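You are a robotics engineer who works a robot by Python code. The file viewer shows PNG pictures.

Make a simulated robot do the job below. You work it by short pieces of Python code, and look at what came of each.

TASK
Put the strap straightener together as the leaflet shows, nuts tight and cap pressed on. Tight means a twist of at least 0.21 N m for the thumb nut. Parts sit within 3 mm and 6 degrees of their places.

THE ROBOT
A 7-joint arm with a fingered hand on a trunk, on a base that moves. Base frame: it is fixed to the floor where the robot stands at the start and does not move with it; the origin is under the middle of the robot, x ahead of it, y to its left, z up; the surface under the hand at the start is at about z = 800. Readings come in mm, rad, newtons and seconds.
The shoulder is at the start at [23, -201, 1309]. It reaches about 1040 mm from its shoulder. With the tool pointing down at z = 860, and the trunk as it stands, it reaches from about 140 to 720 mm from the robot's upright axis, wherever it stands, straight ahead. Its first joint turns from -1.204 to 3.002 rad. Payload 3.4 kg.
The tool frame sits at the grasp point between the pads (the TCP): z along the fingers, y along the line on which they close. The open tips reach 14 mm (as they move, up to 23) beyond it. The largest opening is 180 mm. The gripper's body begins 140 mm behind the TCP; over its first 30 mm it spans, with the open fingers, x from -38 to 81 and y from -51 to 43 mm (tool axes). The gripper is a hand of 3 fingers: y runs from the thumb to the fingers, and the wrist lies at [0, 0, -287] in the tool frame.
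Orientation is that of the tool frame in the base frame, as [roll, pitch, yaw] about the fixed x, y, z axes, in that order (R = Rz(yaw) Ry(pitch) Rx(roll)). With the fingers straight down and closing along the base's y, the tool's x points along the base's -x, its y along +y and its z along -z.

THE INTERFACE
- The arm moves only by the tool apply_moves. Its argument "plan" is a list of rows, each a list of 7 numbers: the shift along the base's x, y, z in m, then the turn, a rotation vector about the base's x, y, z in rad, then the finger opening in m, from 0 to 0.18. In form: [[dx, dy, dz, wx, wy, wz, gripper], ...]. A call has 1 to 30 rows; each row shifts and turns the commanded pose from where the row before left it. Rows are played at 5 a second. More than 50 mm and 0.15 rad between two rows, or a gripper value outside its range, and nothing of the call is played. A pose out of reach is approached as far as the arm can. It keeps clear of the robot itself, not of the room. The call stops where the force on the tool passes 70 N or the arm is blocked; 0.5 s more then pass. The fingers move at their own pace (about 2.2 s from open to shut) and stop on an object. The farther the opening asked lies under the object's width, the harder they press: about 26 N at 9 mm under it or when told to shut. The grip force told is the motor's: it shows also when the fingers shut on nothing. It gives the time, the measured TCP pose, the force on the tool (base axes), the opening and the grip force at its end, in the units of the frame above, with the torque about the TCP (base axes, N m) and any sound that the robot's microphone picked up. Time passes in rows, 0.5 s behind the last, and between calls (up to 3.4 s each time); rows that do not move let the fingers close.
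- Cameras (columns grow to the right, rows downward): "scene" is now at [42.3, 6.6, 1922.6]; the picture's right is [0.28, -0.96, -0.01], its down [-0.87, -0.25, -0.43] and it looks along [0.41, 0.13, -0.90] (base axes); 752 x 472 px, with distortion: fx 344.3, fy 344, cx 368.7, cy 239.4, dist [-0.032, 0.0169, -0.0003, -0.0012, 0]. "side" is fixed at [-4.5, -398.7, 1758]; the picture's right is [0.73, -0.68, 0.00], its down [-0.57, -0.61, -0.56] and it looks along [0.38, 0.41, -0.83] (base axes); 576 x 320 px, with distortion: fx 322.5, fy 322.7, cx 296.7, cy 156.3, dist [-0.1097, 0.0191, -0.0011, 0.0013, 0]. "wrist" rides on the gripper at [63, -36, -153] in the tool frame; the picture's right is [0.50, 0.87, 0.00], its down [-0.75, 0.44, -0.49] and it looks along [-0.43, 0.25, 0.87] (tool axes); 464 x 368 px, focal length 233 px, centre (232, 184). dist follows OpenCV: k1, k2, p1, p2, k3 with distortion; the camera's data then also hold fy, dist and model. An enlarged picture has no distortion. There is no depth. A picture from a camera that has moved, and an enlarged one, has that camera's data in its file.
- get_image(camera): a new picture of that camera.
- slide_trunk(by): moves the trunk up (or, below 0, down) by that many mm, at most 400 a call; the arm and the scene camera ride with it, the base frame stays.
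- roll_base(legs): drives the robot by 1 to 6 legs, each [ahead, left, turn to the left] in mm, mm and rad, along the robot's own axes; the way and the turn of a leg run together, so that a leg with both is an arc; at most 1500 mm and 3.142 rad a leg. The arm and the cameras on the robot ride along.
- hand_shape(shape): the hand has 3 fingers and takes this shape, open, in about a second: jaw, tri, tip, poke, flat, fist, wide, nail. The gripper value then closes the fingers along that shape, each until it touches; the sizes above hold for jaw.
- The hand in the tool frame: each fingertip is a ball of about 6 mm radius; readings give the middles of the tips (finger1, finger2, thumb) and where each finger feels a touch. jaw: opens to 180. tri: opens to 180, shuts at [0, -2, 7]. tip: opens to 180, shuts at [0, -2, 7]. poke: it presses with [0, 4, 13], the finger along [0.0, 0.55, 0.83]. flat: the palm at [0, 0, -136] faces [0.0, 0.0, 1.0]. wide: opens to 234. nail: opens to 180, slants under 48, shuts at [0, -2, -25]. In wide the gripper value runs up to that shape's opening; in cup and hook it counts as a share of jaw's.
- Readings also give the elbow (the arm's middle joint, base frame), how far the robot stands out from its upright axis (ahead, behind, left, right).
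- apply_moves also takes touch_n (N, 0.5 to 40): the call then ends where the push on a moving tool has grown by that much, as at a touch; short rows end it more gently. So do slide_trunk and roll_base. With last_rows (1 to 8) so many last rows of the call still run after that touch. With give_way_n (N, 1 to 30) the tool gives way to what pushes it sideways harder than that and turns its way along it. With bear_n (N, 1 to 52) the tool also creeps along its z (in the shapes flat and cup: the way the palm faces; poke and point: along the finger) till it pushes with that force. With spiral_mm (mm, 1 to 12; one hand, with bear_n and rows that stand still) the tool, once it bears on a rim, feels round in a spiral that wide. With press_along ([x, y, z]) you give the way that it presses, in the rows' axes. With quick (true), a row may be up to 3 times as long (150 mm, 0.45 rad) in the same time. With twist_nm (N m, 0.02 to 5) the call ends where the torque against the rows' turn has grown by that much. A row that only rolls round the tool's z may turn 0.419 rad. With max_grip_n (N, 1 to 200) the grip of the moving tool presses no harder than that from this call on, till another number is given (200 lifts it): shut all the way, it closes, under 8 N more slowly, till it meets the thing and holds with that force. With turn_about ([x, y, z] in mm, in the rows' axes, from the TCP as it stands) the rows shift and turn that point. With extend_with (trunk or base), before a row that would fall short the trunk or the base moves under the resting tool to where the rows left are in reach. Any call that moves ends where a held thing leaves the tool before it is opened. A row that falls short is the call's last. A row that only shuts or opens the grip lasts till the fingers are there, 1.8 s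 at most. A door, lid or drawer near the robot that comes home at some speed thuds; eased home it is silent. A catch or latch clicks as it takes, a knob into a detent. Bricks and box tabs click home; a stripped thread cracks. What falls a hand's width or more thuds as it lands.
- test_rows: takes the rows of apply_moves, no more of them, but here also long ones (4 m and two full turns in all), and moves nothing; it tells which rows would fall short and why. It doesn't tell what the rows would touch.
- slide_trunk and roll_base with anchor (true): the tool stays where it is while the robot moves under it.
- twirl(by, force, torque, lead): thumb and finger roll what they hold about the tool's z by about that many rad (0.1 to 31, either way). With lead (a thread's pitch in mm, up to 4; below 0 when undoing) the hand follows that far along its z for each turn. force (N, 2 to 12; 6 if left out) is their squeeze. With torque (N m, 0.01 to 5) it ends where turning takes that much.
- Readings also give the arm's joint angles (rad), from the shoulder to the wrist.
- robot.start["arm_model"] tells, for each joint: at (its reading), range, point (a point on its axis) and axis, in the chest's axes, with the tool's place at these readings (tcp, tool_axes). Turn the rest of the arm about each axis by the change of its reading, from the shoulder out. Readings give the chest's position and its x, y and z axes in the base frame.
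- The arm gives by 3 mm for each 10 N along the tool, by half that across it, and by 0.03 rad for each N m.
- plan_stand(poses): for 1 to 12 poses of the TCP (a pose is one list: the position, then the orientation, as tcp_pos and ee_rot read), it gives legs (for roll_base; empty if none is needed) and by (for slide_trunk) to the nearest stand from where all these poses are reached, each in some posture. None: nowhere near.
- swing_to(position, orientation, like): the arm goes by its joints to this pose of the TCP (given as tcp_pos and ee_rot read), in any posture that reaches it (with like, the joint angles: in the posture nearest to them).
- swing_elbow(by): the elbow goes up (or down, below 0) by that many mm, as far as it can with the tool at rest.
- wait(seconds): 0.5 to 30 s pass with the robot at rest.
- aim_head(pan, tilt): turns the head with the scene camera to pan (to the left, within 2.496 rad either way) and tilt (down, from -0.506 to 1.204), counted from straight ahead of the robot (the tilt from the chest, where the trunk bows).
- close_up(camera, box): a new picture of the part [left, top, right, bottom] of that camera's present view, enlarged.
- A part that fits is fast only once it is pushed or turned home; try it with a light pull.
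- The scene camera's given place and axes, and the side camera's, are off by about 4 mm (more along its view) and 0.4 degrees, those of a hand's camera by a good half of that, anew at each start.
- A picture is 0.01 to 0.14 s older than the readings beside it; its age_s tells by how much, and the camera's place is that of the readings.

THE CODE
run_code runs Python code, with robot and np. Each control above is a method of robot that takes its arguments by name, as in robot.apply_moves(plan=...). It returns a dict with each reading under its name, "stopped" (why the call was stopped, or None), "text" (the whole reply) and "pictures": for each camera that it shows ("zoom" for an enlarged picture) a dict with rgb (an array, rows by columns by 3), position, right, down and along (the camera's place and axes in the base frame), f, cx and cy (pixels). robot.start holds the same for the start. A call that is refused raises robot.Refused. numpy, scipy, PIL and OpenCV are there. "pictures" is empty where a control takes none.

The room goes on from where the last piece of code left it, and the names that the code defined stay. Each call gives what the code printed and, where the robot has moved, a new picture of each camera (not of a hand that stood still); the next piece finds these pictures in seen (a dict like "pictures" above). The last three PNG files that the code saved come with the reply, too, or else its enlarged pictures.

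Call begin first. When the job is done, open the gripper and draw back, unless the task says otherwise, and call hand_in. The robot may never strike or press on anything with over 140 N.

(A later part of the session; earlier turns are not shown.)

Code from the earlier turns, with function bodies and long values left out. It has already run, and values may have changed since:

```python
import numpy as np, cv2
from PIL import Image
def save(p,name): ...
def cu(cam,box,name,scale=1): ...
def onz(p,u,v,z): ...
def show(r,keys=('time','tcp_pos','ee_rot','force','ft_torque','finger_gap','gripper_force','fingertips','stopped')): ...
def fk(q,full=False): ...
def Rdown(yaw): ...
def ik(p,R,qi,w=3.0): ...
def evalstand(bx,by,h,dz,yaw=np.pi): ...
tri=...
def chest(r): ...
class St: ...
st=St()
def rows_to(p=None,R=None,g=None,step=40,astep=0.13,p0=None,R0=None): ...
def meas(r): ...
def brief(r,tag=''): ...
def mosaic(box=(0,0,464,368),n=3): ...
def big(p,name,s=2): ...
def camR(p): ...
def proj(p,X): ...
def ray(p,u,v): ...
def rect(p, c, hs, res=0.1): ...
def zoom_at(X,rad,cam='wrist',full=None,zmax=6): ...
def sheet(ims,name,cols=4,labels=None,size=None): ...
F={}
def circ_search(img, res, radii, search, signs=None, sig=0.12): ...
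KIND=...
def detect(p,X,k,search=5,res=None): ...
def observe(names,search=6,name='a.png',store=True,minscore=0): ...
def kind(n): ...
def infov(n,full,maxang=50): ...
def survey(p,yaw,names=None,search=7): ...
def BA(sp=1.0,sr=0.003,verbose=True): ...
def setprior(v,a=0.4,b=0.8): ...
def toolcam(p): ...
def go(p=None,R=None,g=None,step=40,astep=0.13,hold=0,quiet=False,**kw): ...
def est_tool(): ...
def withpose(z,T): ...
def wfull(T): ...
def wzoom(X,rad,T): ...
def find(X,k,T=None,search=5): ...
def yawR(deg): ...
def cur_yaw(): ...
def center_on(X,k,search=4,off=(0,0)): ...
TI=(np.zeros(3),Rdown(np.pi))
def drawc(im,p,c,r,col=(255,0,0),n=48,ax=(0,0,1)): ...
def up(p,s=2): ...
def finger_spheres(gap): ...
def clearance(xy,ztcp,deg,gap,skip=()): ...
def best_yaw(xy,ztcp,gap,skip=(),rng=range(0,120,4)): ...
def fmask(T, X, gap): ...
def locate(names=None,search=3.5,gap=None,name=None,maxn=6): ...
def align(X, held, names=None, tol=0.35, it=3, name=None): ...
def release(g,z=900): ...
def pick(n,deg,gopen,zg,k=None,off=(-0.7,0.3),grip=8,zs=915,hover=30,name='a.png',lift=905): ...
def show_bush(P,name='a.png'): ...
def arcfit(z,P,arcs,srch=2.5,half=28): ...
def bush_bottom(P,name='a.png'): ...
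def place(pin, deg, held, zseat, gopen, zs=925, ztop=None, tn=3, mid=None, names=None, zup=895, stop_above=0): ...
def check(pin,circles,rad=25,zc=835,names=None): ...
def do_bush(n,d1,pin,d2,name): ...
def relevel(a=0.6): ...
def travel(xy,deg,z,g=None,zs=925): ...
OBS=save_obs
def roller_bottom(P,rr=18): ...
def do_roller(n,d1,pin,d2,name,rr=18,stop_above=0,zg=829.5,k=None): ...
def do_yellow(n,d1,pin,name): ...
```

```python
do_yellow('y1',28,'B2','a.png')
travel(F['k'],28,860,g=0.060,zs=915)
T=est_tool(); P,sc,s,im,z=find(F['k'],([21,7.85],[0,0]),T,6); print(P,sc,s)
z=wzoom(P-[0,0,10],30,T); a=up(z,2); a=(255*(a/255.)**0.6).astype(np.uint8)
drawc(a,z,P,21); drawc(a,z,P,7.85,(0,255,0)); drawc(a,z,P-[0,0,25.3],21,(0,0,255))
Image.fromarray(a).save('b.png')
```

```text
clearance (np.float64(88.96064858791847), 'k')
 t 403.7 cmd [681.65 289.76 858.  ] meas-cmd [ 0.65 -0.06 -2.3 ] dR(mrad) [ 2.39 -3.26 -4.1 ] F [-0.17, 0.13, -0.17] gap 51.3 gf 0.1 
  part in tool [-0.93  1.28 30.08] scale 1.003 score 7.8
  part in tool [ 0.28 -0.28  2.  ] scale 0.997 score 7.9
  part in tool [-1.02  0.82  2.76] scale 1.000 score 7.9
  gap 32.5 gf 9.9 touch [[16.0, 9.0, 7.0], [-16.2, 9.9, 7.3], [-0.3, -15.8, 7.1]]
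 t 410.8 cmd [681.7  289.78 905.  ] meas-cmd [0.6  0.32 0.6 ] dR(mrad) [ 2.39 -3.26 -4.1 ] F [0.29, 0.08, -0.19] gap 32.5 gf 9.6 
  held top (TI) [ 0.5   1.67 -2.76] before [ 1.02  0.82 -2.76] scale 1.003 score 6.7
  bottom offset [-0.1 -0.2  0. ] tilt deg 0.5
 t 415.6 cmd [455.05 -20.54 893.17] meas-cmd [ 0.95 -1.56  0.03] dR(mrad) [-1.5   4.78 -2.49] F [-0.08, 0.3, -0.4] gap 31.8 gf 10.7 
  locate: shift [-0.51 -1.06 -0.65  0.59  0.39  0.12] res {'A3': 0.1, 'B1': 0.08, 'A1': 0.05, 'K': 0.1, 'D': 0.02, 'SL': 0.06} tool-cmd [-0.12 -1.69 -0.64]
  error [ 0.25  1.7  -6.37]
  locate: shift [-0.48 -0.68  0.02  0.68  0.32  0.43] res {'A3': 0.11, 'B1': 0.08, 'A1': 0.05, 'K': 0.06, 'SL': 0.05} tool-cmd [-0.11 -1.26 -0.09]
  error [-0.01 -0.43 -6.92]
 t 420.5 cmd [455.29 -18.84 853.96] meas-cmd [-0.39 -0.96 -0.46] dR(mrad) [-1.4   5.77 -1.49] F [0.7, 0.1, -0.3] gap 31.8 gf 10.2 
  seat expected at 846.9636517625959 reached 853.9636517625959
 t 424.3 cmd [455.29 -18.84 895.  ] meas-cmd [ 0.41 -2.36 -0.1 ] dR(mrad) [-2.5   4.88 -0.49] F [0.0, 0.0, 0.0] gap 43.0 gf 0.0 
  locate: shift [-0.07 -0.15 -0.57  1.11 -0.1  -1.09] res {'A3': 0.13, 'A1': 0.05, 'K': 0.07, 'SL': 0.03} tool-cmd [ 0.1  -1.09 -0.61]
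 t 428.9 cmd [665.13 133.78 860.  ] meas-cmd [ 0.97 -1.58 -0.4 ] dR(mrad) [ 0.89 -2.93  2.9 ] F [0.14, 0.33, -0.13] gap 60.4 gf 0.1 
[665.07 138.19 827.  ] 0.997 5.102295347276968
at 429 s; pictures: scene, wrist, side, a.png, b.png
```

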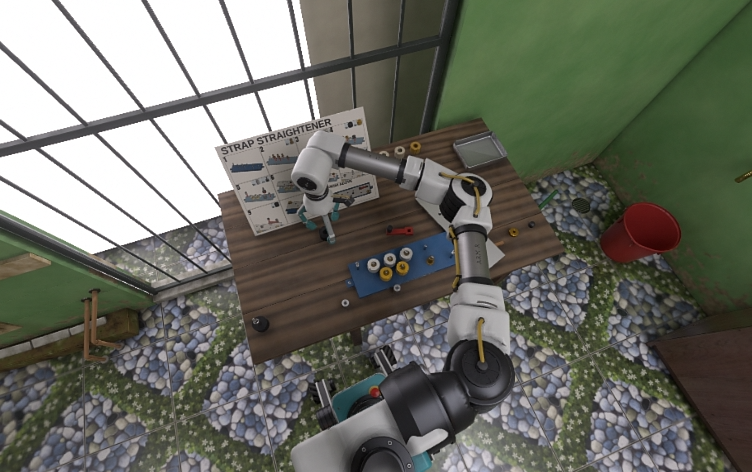

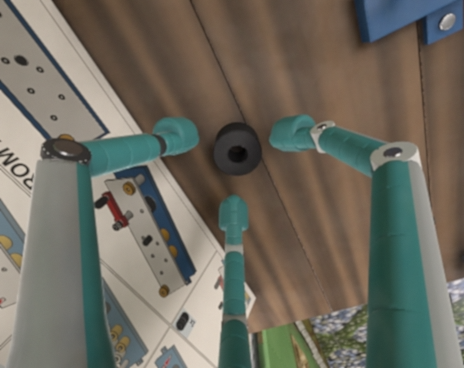

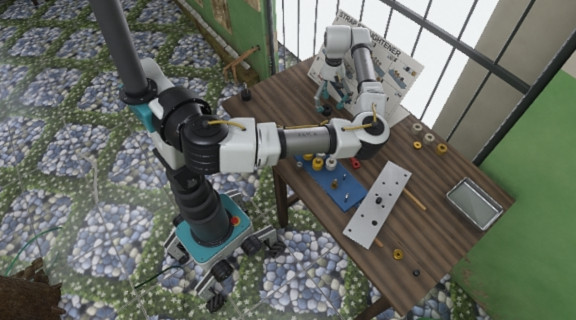

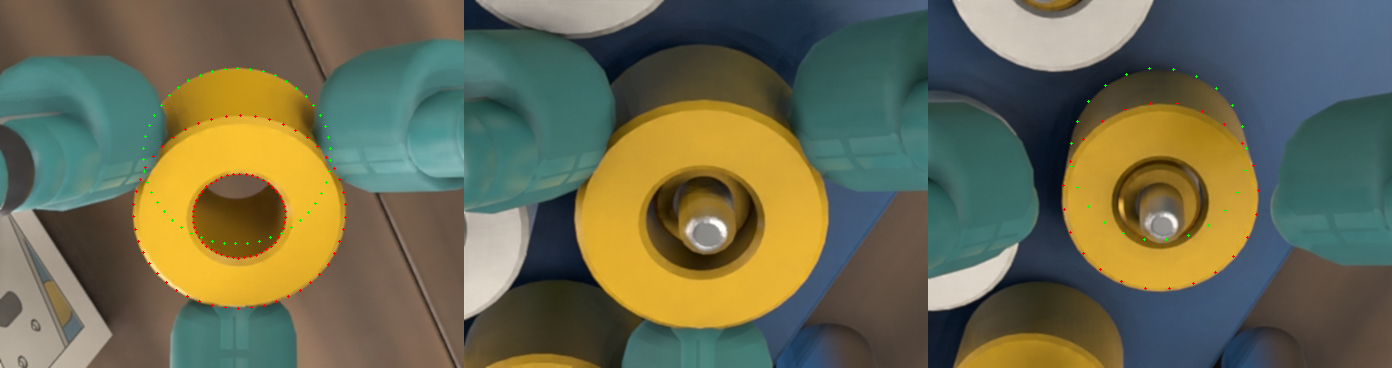

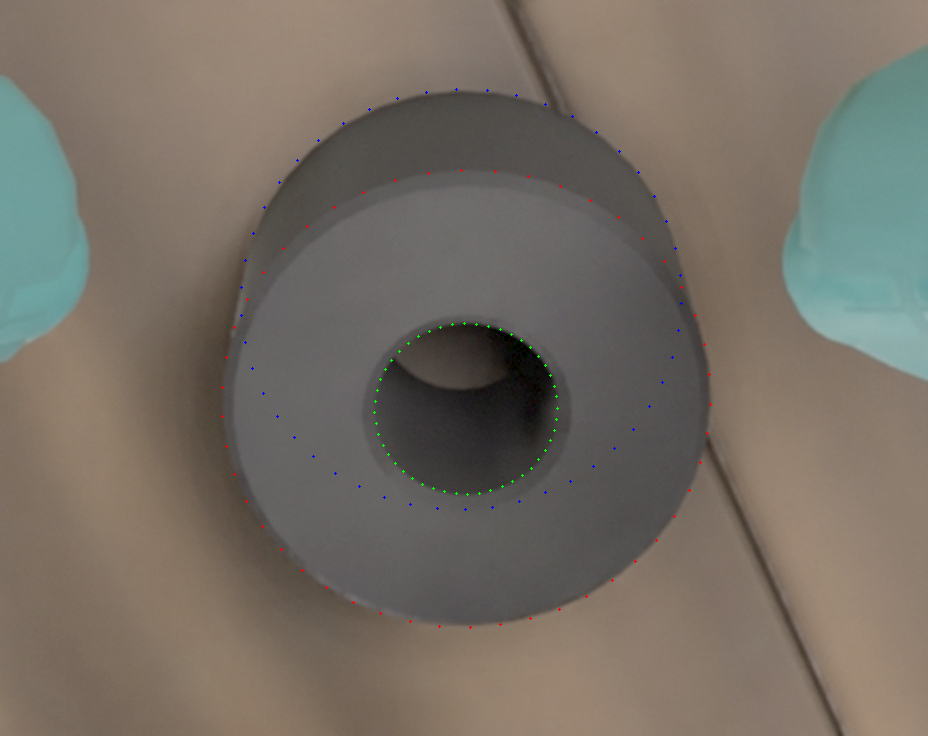

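```python
KIND['black']=([21,7.85],[0,0]); F['k']=P.copy()
do_roller('k',28,'K',48,'a.png',rr=21)
```

```text
clearance (np.float64(76.0921278732841), 'SL')
 t 432.1 cmd [665.07 138.19 857.5 ] meas-cmd [-1.37  0.21 -0.4 ] dR(mrad) [ 1.36 -3.81  3.9 ] F [-0.02, 0.05, -0.59] gap 58.6 gf 0.1 
  part in tool [-1.27 -0.43 30.34] scale 1.000 score 4.9
  part in tool [1.61 1.47 1.85] scale 0.997 score 5.0
  part in tool [-0.57  0.98  1.62] scale 0.997 score 5.0
  gap 38.1 gf 6.7 touch [[18.9, 10.4, 6.6], [-18.1, 11.6, 7.3], [-0.8, -20.6, 7.3]]
 t 440.1 cmd [664.22 137.79 905.  ] meas-cmd [ 0.38 -0.39 -1.9 ] dR(mrad) [-2.76 -0.34  2.9 ] F [0.26, 0.1, -0.03] gap 38.9 gf 7.0 
  held top (TI) [ 0.04  0.56 -1.62] before [ 0.57  0.98 -1.62] scale 1.000 score 5.0
  bottom offset [-0.1 -0.2  0. ] tilt deg 0.5
 t 444.4 cmd [ 441.71 -111.3   891.86] meas-cmd [ 0.29 -0.8  -1.66] dR(mrad) [-1.09  1.78  0.83] F [0.31, 0.18, -0.78] gap 37.3 gf 6.5 
  locate: shift [ 0.18  0.43  0.32 -0.15 -0.06  0.34] res {'A3': 0.05, 'A2': 0.04, 'SR': 0.0} tool-cmd [ 0.29  0.11 -0.34]
  error [-0.25 -0.08 -6.66]
 t 450.0 cmd [ 441.71 -111.3   845.  ] meas-cmd [-1.31 -0.8   0.  ] dR(mrad) [-1.84  2.44  3.83] F [0.2, 0.2, -0.7] gap 38.0 gf 9.5 STOP:stopped in row 25: the force on the tool changed by as much as was asked; the commanded pose now lies on the row's line, as far along as the tool got
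  seat expected at 845.8223120229768 reached 845.0
 t 454.3 cmd [ 441.71 -111.3   895.  ] meas-cmd [ 0.09  0.8  -1.  ] dR(mrad) [-3.37  2.24 -0.16] F [0.4, 0.2, -0.9] gap 47.1 gf 0.1 
  locate: shift [-0.46  0.08  0.13  0.01  0.08  1.04] res {'A3': 0.01, 'A2': 0.03, 'SR': 0.02} tool-cmd [-0.42  0.4  -0.27]
at 454 s; pictures: scene, wrist, side, a.png
```

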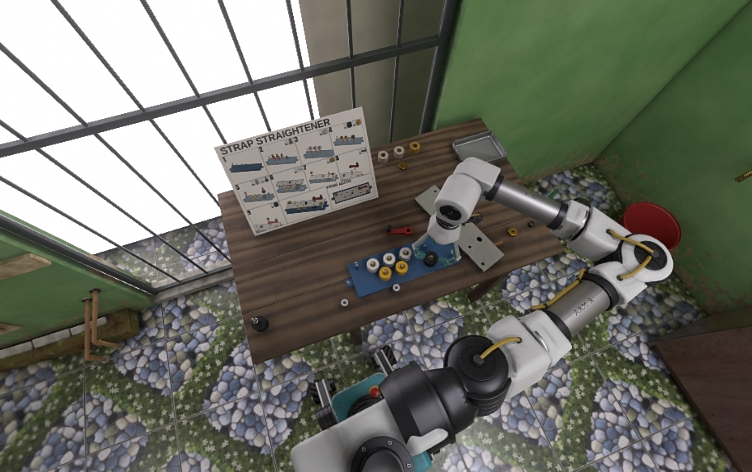

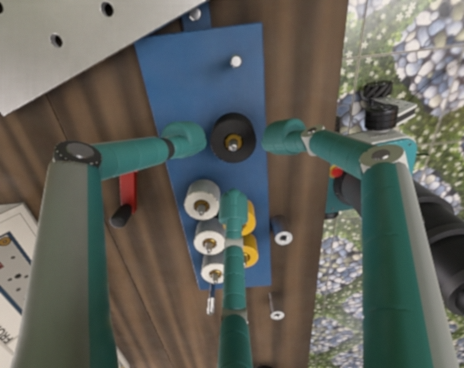

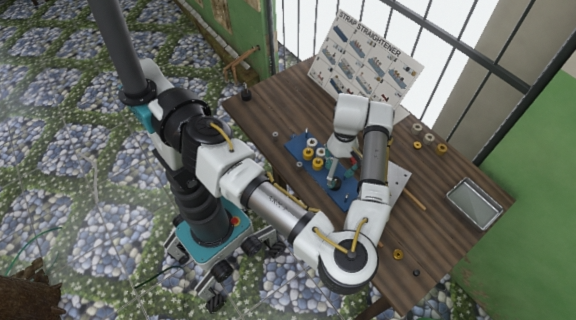

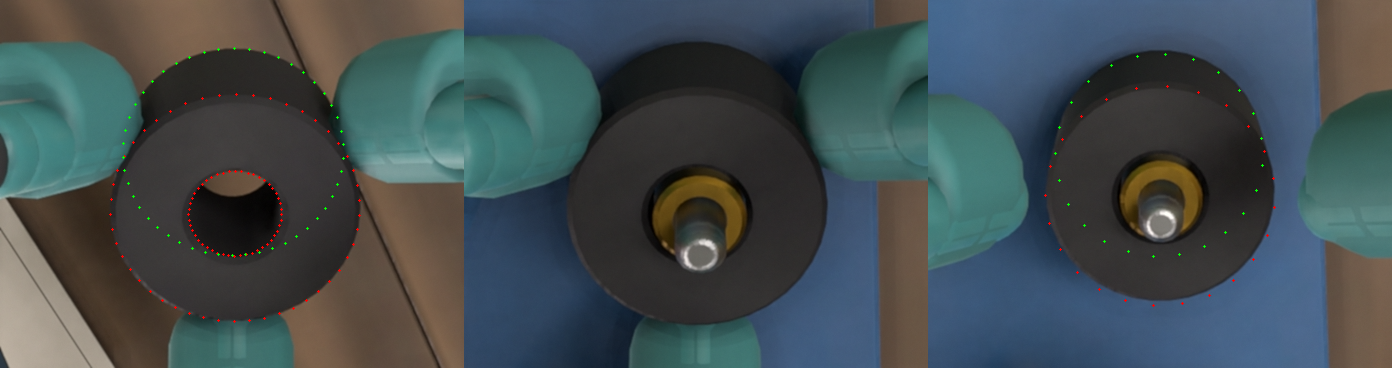

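```python
for n,z,g in [('s1',834,38),('s2',834,36),('SL',848,28),('SR',848,28)]:
    L=best_yaw(F[n],z,g,skip=(n,)); print(n,F[n],[round(x[0][0]) for x in L])
KIND['spacer']=([10.1,5.4],[0,0])
P=pick('s1',50,0.036,834,off=(-0.3,0.5),grip=9,hover=28)
def spacer_bottom(P):
    z2=wzoom(np.array([0,0,-14.]),22,TI)
    d=arcfit(z2,P,[(10.1,-33.8,28)],srch=2)
    a=up(z2,1); drawc(a,z2,P,10.1); drawc(a,z2,P+d-[0,0,33.8],10.1,(0,255,0),n=24)
    print('  bottom offset',d,'tilt deg %.1f'%np.degrees(np.linalg.norm(d)/33.8))
    return P+d-[0,0,33.8],a
H,a=spacer_bottom(P)
b=up(st.z0,1); drawc(b,st.z0,st.P0,10.1); drawc(b,st.z0,st.P0-[0,0,33.8],10.1,(0,255,0),n=24)
sheet([a,b],'a.png',size=700)
```

```text
s1 [431.25 174.23 834.63] [71, 70, 66, 62, 59, 55, 52, 49, 46, 44, 43, 42, 42, 42, 43, 45, 47, 50, 53, 57, 60, 64, 68, 72, 76, 79, 78, 76, 74, 72]
s2 [406.87  21.24 834.9 ] [-9, -7, -4, -2, 1, 4, 2, 0, -2, -3, -4, -5, -5, -5, -5, -4, -2, 0, -2, -5, -7, -10, -11, -13, -14, -15, -15, -14, -13, -11]
SL [514.06  97.24 868.73] [-8, -7, -5, -3, -1, 1, 3, 5, 7, 9, 11, 9, 7, 5, 3, 1, -1, -3, -5, -7, -8, -10, -11, -12, -12, -12, -12, -12, -11, -10]
SR [ 426.41 -175.15  868.48] [17, 15, 13, 11, 9, 7, 5, 4, 3, 2, 1, 1, 0, 1, 1, 2, 3, 5, 6, 8, 10, 12, 14, 16, 19, 21, 23, 24, 22, 20]
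clearance (np.float64(42.74762282884795), 'SL')
 t 458.6 cmd [431.25 174.23 862.  ] meas-cmd [-1.65 -0.13 -0.7 ] dR(mrad) [ 2.56 -0.06  0.93] F [0.25, -0.17, -0.23] gap 35.5 gf 0.1 
  part in tool [-1.11 -1.37 27.09] scale 0.988 score 5.9
  part in tool [-0.65  1.4  -1.03] scale 0.991 score 5.8
  part in tool [-0.49  0.78 -0.99] scale 0.994 score 5.6
  gap 16.1 gf 8.8 touch [[5.5, 5.0, 7.8], [-9.8, 5.9, 7.0], [-1.1, -8.6, 6.0]]
 t 466.5 cmd [432.73 174.5  905.  ] meas-cmd [-1.33 -0.5   1.9 ] dR(mrad) [ 2.56 -0.07 -2.07] F [-0.12, 0.01, 0.12] gap 16.1 gf 8.9 
  held top (TI) [2.31 0.81 0.99] before [0.49 0.78 0.99] scale 0.997 score 5.8
  bottom offset [ 0.  -0.4  0. ] tilt deg 0.7
at 467 s; pictures: scene, wrist, side, a.png
```

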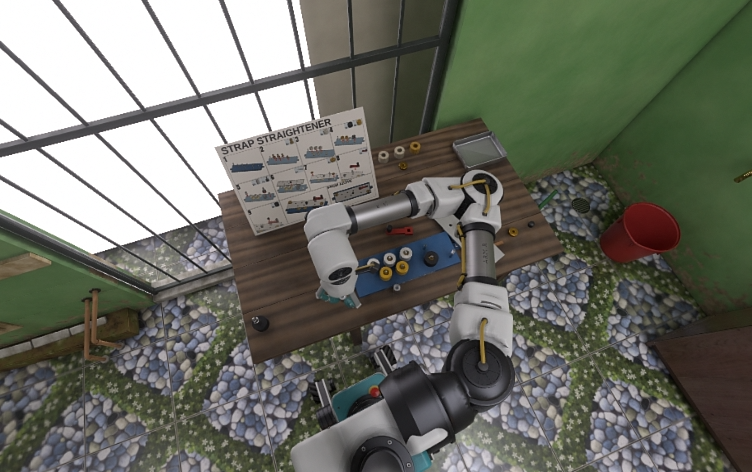

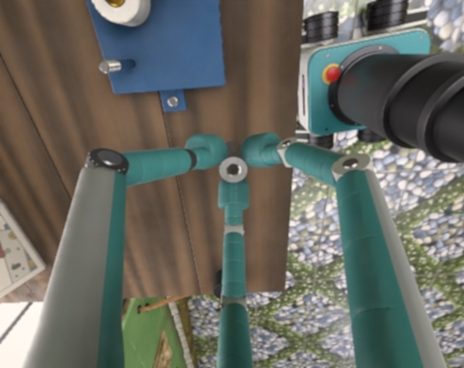

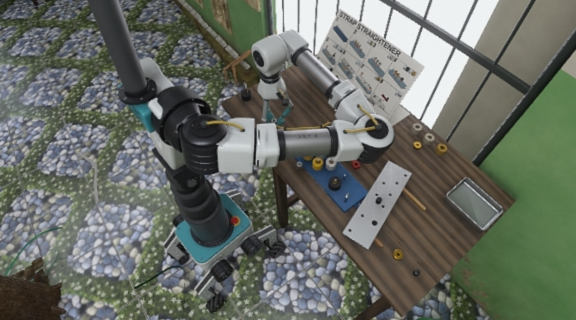

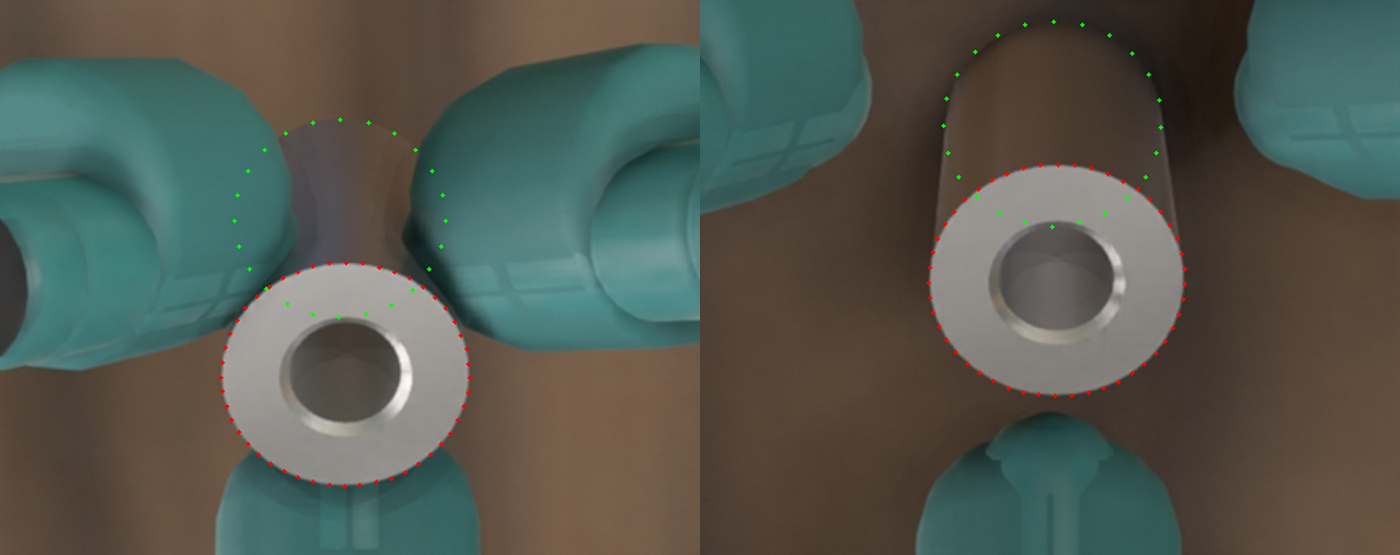

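```python
b=place('SL',40,H,814,0.028,zs=920,zup=905); OBS['SL'].append((10,849))
c=check('SL',[(10.1,848.8),(10.1,815)],rad=28,zc=842); sheet([b,c],'a.png',3,size=600)
```

```text
t 469.6 cmd [512.56  95.44 908.53] meas-cmd [-0.86 -1.34 -0.53] dR(mrad) [ 1.1  -6.91 -1.55] F [0.0, 0.13, -0.23] gap 15.8 gf 9.3 
  locate: shift [-0.69 -0.86  0.17 -0.28  0.14 -0.67] res {'A1': 0.02, 'B1': 0.05, 'A2': 0.05} tool-cmd [-1.03 -1.4  -0.05]
  error [ 0.85  1.38 -6.96]
  locate: shift [-0.13 -0.99 -0.11 -0.24  0.   -1.05] res {'A1': 0.04, 'B1': 0.07, 'A2': 0.06} tool-cmd [-0.49 -1.36 -0.44]
  error [-0.56 -0.02 -6.57]
  locate: shift [ 0.12 -0.91 -0.24 -0.19 -0.07 -1.08] res {'A1': 0.05, 'B1': 0.08, 'A2': 0.06} tool-cmd [-0.18 -1.27 -0.61]
  error [-0.31 -0.09 -6.4 ]
 t 478.4 cmd [512.84  96.79 846.3 ] meas-cmd [-0.04 -1.29  0.  ] dR(mrad) [-0.43 -8.19 -1.56] F [0.4, -0.1, 2.3] gap 16.2 gf 8.2 STOP:stopped in row 4: the force on the tool changed by as much as was asked; the commanded pose now lies on the row's line, as far along as the tool got
  seat expected at 846.8077398131084 reached 846.3
 t 483.1 cmd [512.84  96.79 905.  ] meas-cmd [ 1.86 -0.69 -0.8 ] dR(mrad) [ 1.74 -7.67 -1.55] F [0.2, 0.1, 0.2] gap 29.5 gf 0.2 
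  locate: shift [ 1.05 -1.14  0.78 -0.49 -0.12 -0.34] res {'A1': 0.02, 'B1': 0.06, 'A2': 0.07} tool-cmd [ 1.79 -1.42  0.46]
at 483 s; pictures: scene, wrist, side, a.png
```

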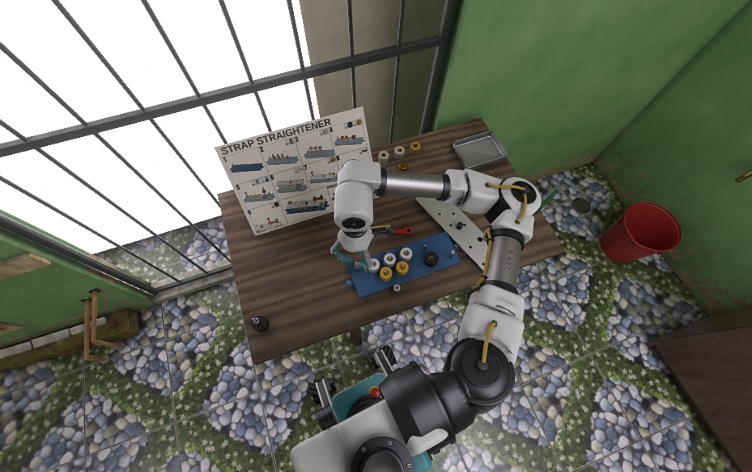

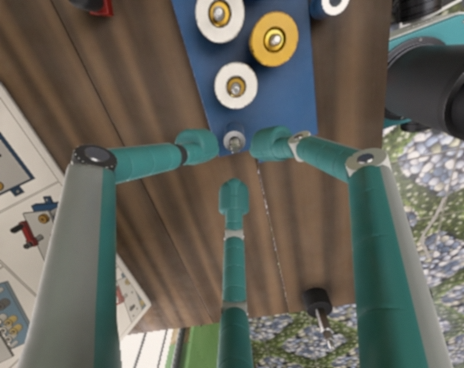

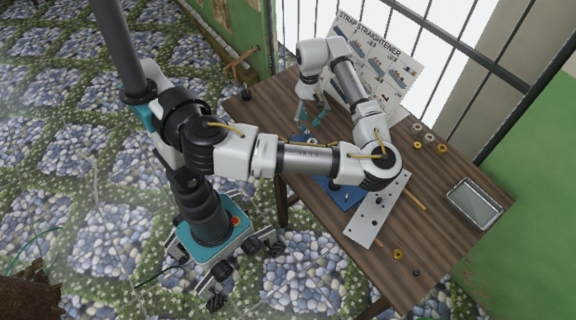

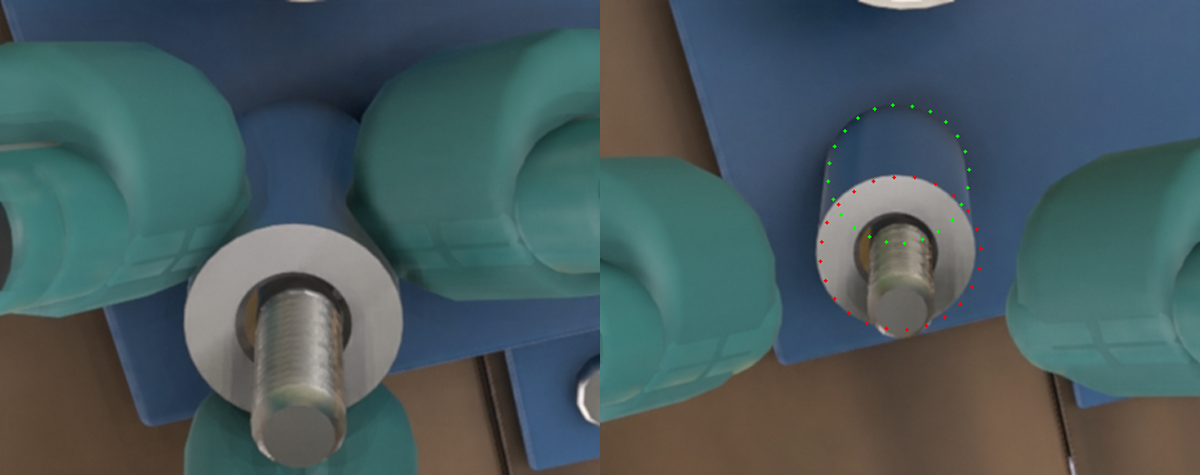

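```python
P=pick('s2',20,0.031,834.5,off=(-0.3,0.5),grip=9,hover=38)
H,a=spacer_bottom(P)
b=place('SR',100,H,814,0.028,zs=920,zup=905); OBS['SR'].append((10,849))
c=check('SR',[(10.1,848.8),(10.1,815)],rad=28,zc=842); sheet([a,b,c],'a.png',3)
```

```text
clearance (np.float64(4.061772437551319), 'B1')
 t 486.2 cmd [406.87  21.24 872.5 ] meas-cmd [ 1.53 -1.44 -0.4 ] dR(mrad) [-0.81 -2.42 -0.47] F [0.68, -0.08, -0.07] gap 32.7 gf 0.0 
  part in tool [ 0.82  2.32 37.43] scale 0.994 score 5.9
  part in tool [-0.05 -0.28 -0.6 ] scale 0.988 score 5.9
  part in tool [-0.18  0.19 -0.84] scale 0.988 score 5.8
  gap 18.8 gf 9.9 touch [[7.6, 4.6, 7.1], [-8.6, 5.3, 7.1], [-1.6, -9.1, 5.6]]
 t 493.9 cmd [405.23  21.75 905.  ] meas-cmd [ 0.27 -2.55  0.2 ] dR(mrad) [-0.47 -3.36 -0.48] F [-0.01, -0.17, 0.12] gap 18.7 gf 9.7 
  held top (TI) [0.37 0.54 0.84] before [0.18 0.19 0.84] scale 0.991 score 5.7
  bottom offset [ 0.  -0.4  0. ] tilt deg 0.7
 t 498.7 cmd [ 426.61 -175.49  908.43] meas-cmd [ 0.19 -0.71 -1.53] dR(mrad) [-2.85 -1.1  -1.74] F [-0.3, 0.18, -0.34] gap 18.7 gf 9.3 
  locate: shift [-0.06 -0.15 -0.08 -0.05  0.02  0.01] res {'K': 0.0} tool-cmd [ 0.01 -0.44 -0.69]
  error [-0.04  0.51 -6.31]
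  locate: shift [-0.08 -0.45 -0.25 -0.15  0.03 -0.01] res {'K': 0.01} tool-cmd [ 0.01 -0.94 -0.86]
  error [-0.    0.5  -6.14]
  locate: shift [-0.28 -0.2  -0.07 -0.06  0.06  0.06] res {'K': 0.01} tool-cmd [ 0.25 -0.54 -0.25]
  error [-0.24 -0.41 -6.75]
 t 507.7 cmd [ 426.57 -174.47  846.4 ] meas-cmd [ 1.93 -1.03  0.  ] dR(mrad) [-2.85 -1.1  -1.74] F [-0.5, 0.7, 1.8] gap 18.7 gf 8.9 STOP:stopped in row 3: the force on the tool changed by as much as was asked; the commanded pose now lies on the row's line, as far along as the tool got
  seat expected at 846.9553198975701 reached 846.4
 t 512.1 cmd [ 426.57 -174.47  905.  ] meas-cmd [ 0.23 -0.93  0.3 ] dR(mrad) [-1.7  -1.91 -3.74] F [-0.6, -0.6, -0.6] gap 27.2 gf 0.0 
  locate: shift [ 0.11 -0.29 -0.19 -0.1  -0.01 -0.05] res {'K': 0.01} tool-cmd [ 0.2  -0.66 -0.07]
at 512 s; pictures: scene, wrist, side, a.png
```

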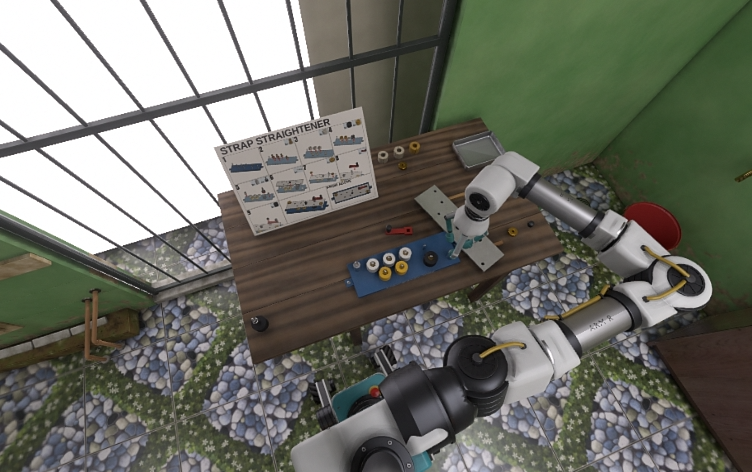

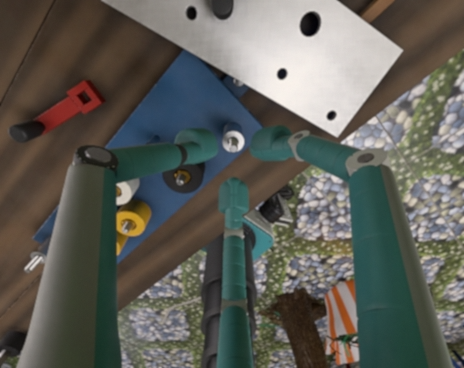

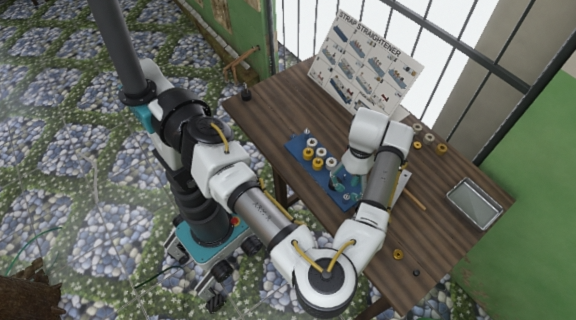

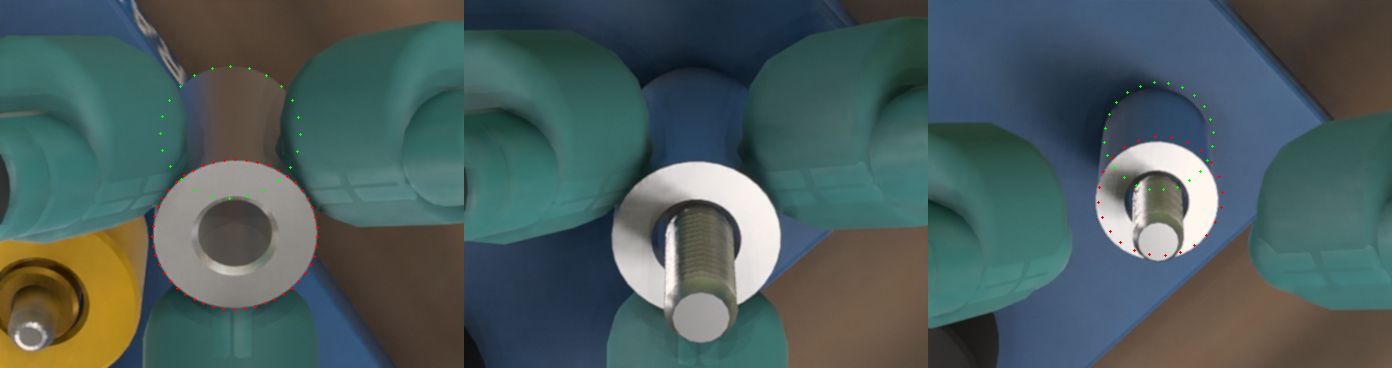

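```python
travel([483,400],60,945,g=0.10,zs=945)
T1=est_tool(); zA=wzoom(np.array([483,414,845.]),50,T1); big(zA,'a.png')
sA=zoom_at(np.array([483,414,845.]),50,'scene')
travel([500,400],150,945,g=0.10,zs=945)
T2=est_tool(); zB=wzoom(np.array([483,414,845.]),50,T2); big(zB,'b.png')
sB=zoom_at(np.array([483,414,845.]),50,'side'); big(sB,'c.png',1.5)
```

```text
t 517.8 cmd [483. 400. 945.] meas-cmd [ 1.6 -0.7  2. ] dR(mrad) [-0.57 -4.98 -1.61] F [-0.35, -0.19, -0.01] gap 100.6 gf 0.0 
 t 522.0 cmd [500. 400. 945.] meas-cmd [ 0.8 -1.7  1.3] dR(mrad) [-2.98  4.03  0.6 ] F [-0.02, -0.03, -0.11] gap 100.6 gf 0.1
at 522 s; pictures: scene, wrist, side, a.png, b.png, c.png
```

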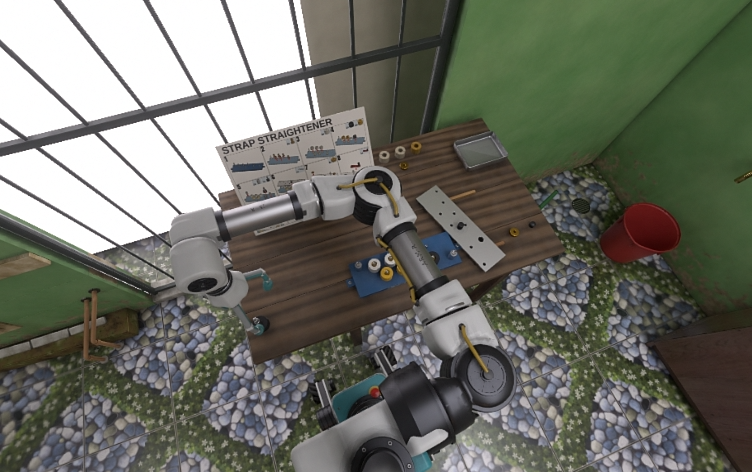

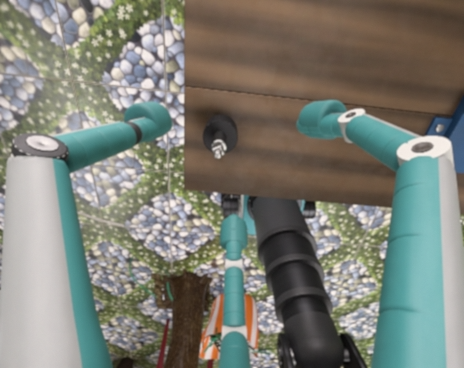

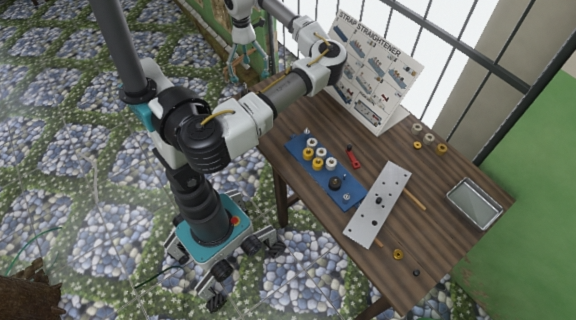

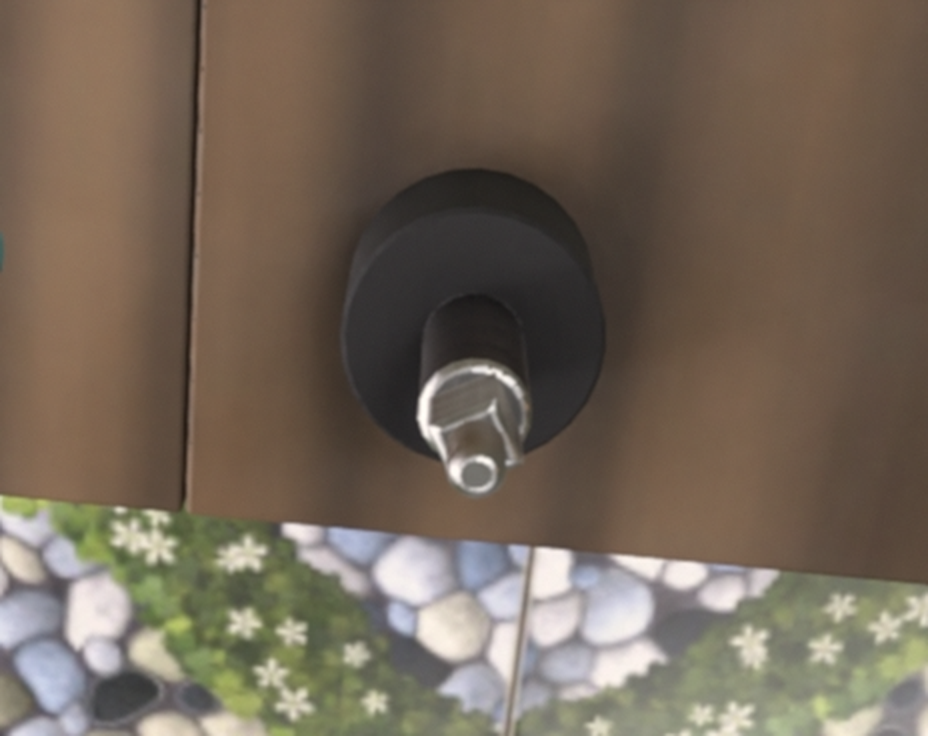

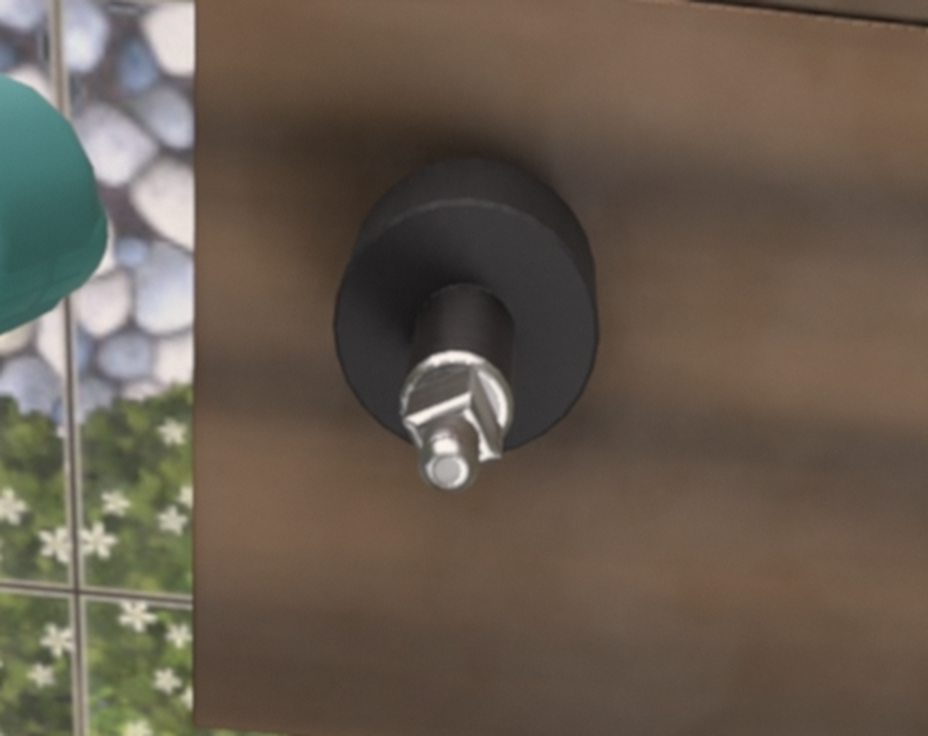

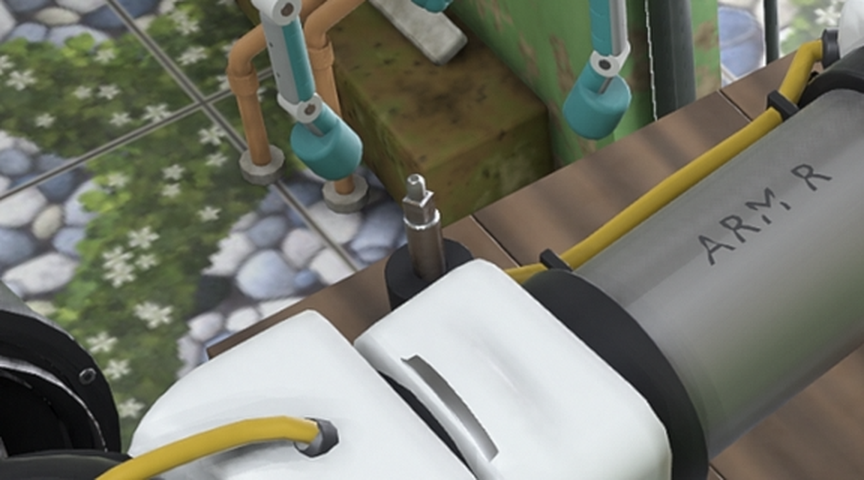

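```python
for n,a,b in [('tip',(476,474),(446,470)),('shoulder',(474,411),(456,405)),('roller top',(473,338),(466,326))]:
    print(n,tri([ray(zA,a[0]/2,a[1]/2),ray(zB,b[0]/2,b[1]/2)]))
tip=tri([ray(zA,238,237),ray(zB,223,235)])[0]
ims=[]
for z in (zA,zB):
    P,sc,s,im=detect(z,np.r_[tip[:2],831],([21],[0]),4); print(P,sc)
    a=up(z,2); a=(255*(a/255.)**0.7).astype(np.uint8)
    for rr,zz,c in [(21,831,(255,0,0)),(21,805,(0,0,255)),(8,831.5,(0,255,0)),(8,868,(0,255,0)),(2,tip[2],(255,0,0))]: drawc(a,z,np.r_[tip[:2],zz],rr,c,n=24)
    ims.append(a[130:530,270:670])
sheet(ims,'a.png',size=600)
```

```text
tip (array([481.94, 415.19, 882.79]), [np.float64(0.5283083700658084), np.float64(0.5283083700658454)])
shoulder (array([482.03, 415.02, 859.3 ]), [np.float64(0.6129452550404837), np.float64(0.6129452550404153)])
roller top (array([482.03, 415.22, 824.44]), [np.float64(0.8962271001859821), np.float64(0.8962271001862427)])
[481.14 414.68 831.  ] 0.966
[483.77 414.15 831.  ] 0.991
at 522 s; pictures: a.png
```

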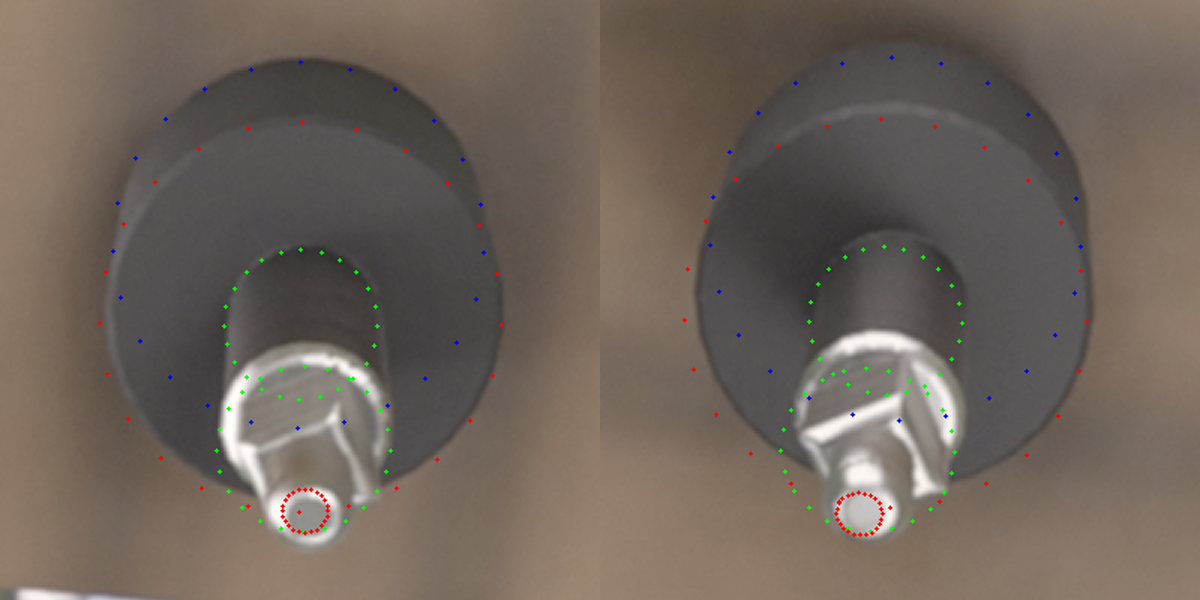

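```python
F['drv']=np.array([481.8,414.8,886.])
travel(F['drv'],60,915,g=0.040,zs=935)
d,e,im,z=center_on(F['drv'],'pin',4); T=est_tool(); F['drv']=T[0]+T[1]@e; print(F['drv'])
go(st.p+d,quiet=True); go([st.p[0],st.p[1],880],step=8,touch_n=3,hold=2)
T=est_tool(); P,sc,s,im,z=find(F['drv'],'pin',T,3); print(P,sc,s)
z=wzoom(P-[0,0,22],24,T); a=up(z,2)
for rr,zz,c in [(21,827,(255,0,0)),(21,801.7,(0,0,255)),(8,828,(0,255,0)),(8,862,(0,255,0)),(2,886,(255,0,0))]: drawc(a,z,np.r_[P[:2],zz],rr,c,n=24)
Image.fromarray(a).save('a.png')
Image.fromarray(rect(z,np.r_[P[:2],874],12,0.03)).save('b.png'); zq=z; Pq=P
```

```text
t 526.5 cmd [481.8 414.8 915. ] meas-cmd [-1.  -0.6  1.4] dR(mrad) [-0.81  4.61  2.39] F [0.13, -0.09, -0.24] gap 40.7 gf 0.1 
  part in tool [ 0.68 -2.28 29.56] scale 0.942 score 4.3
[482.93 412.82 886.  ]
 t 529.0 cmd [483.44 413.08 880.  ] meas-cmd [-0.04 -0.58  1.  ] dR(mrad) [-0.81  4.61  2.39] F [0.23, -0.12, -0.09] gap 40.7 gf 0.2 
[483.43 413.47 886.  ] 0.942 4.646308959998258
at 529 s; pictures: scene, wrist, side, a.png, b.png
```

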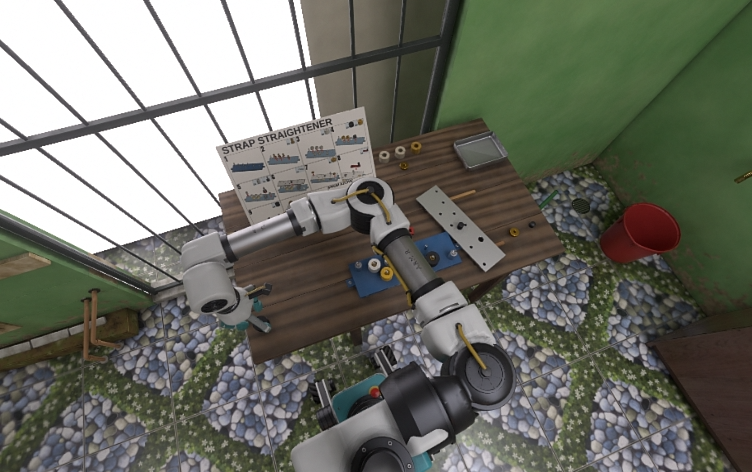

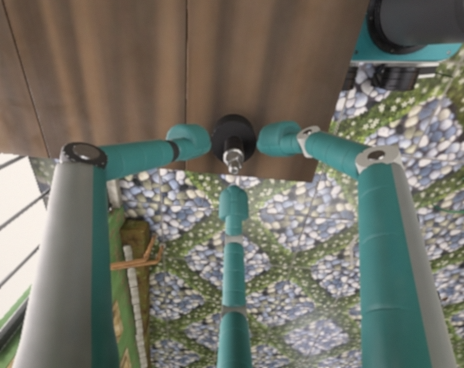

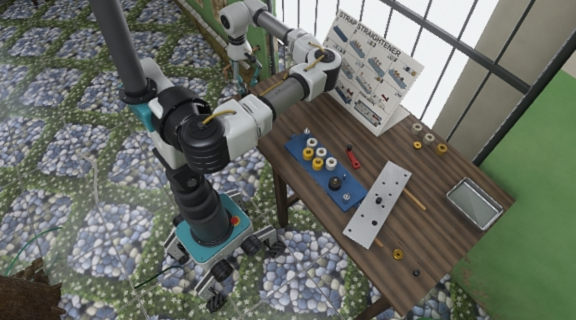

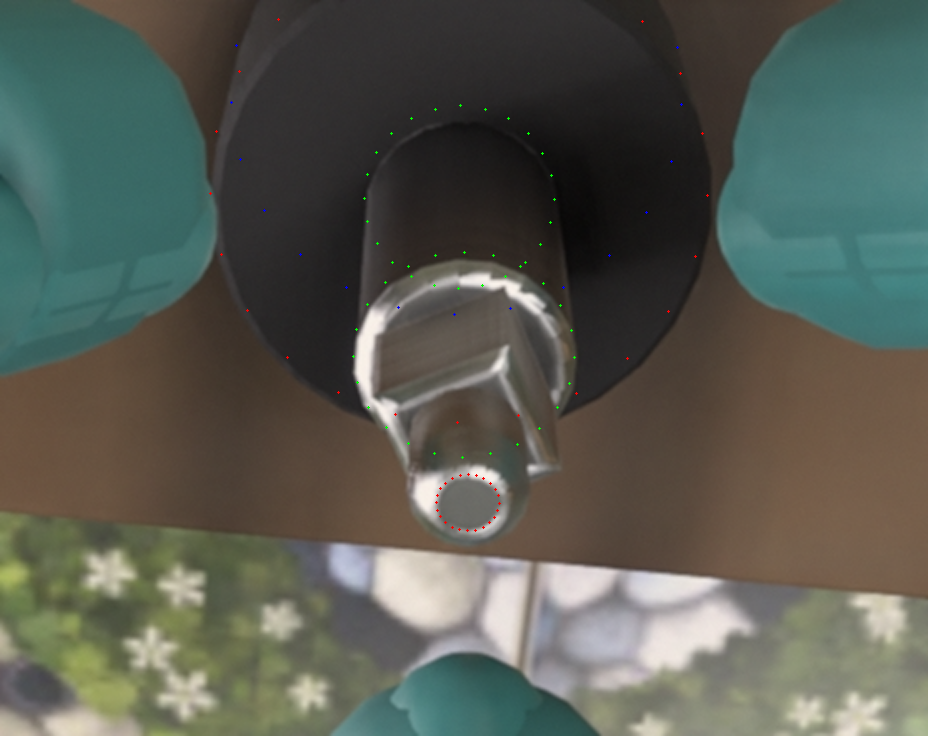

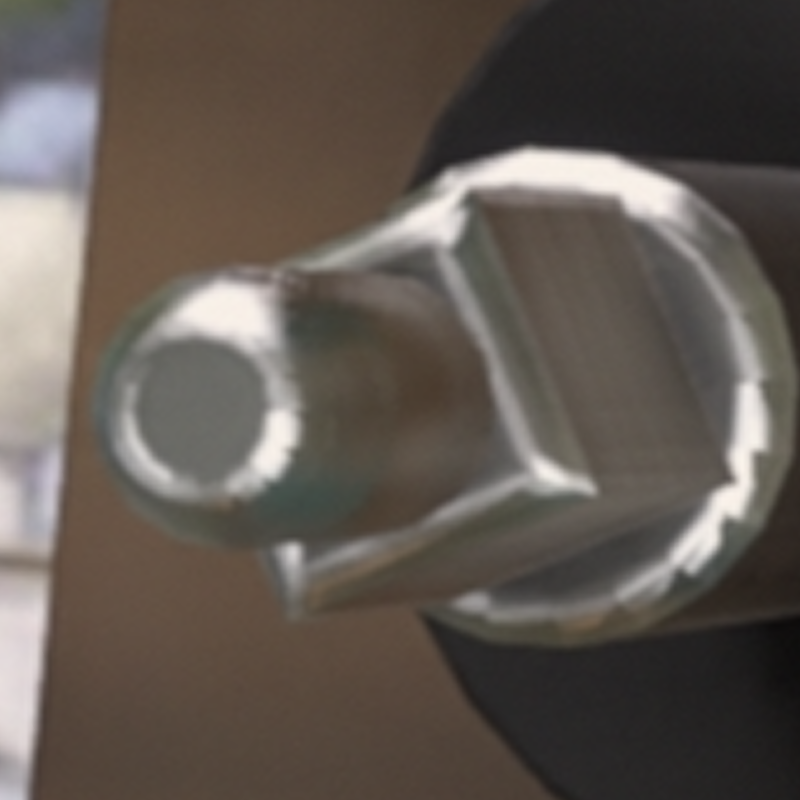

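```python
F['drv']=np.array([483.4,414.9,883.2])
go([st.p[0],st.p[1],900],step=10,quiet=True); relevel(); go([483.4,414.9,900],yawR(112),hold=2)
go([st.p[0],st.p[1],880],step=8,touch_n=3,hold=1,quiet=True)
d,e,im,z=center_on(F['drv'],'pin',4,(-0.3,0.5))
go(st.p+d,quiet=True); go([st.p[0],st.p[1],857],step=6,touch_n=3,hold=2)
d,e0,im,z=center_on(F['drv'],'pin',4,(-0.3,0.5))
if np.linalg.norm(d)>0.5: go(st.p+d,hold=1); d,e0,im,z=center_on(F['drv'],'pin',4,(-0.3,0.5))
P0=np.array([-e0[0],e0[1],-e0[2]])
def show_drv(P,d=np.zeros(3)):
    z=wzoom(np.array([0,0,-12.]),42,TI); a=up(z,2); a=(255*(a/255.)**0.7).astype(np.uint8)
    for rr,dz,c in [(21,-56.2,(255,0,0)),(21,-81.5,(0,0,255)),(8,-55.2,(0,255,0)),(8,-22.8,(0,255,0)),(2,0,(255,0,0))]: drawc(a,z,P+[0,0,dz]+d*dz/-81.5,rr,c,n=36)
    return a,z
a,z=show_drv(P0); Image.fromarray(a).save('a.png')
```

```text
t 531.8 cmd [483.4 414.9 900. ] meas-cmd [-1.1  0.6  1.3] dR(mrad) [ 2.82 -1.66 -5.18] F [-0.12, 0.27, 0.4] gap 40.7 gf 0.0 
  part in tool [ 1.06  1.6  -2.29] scale 0.927 score 4.3
 t 535.0 cmd [482.88 413.23 857.  ] meas-cmd [-0.08  0.97  1.9 ] dR(mrad) [ 2.82 -1.66 -6.18] F [0.42, 0.02, -0.19] gap 40.7 gf 0.0 
  part in tool [ -0.81   0.62 -25.44] scale 0.930 score 4.3
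 t 535.5 cmd [482.59 413.65 857.  ] meas-cmd [0.21 0.65 1.9 ] dR(mrad) [ 2.82 -1.66 -6.18] F [0.3, -0.1, -0.2] gap 40.7 gf 0.1 
  part in tool [ -0.64   0.56 -25.44] scale 0.930 score 4.3
at 536 s; pictures: scene, wrist, side, a.png
```

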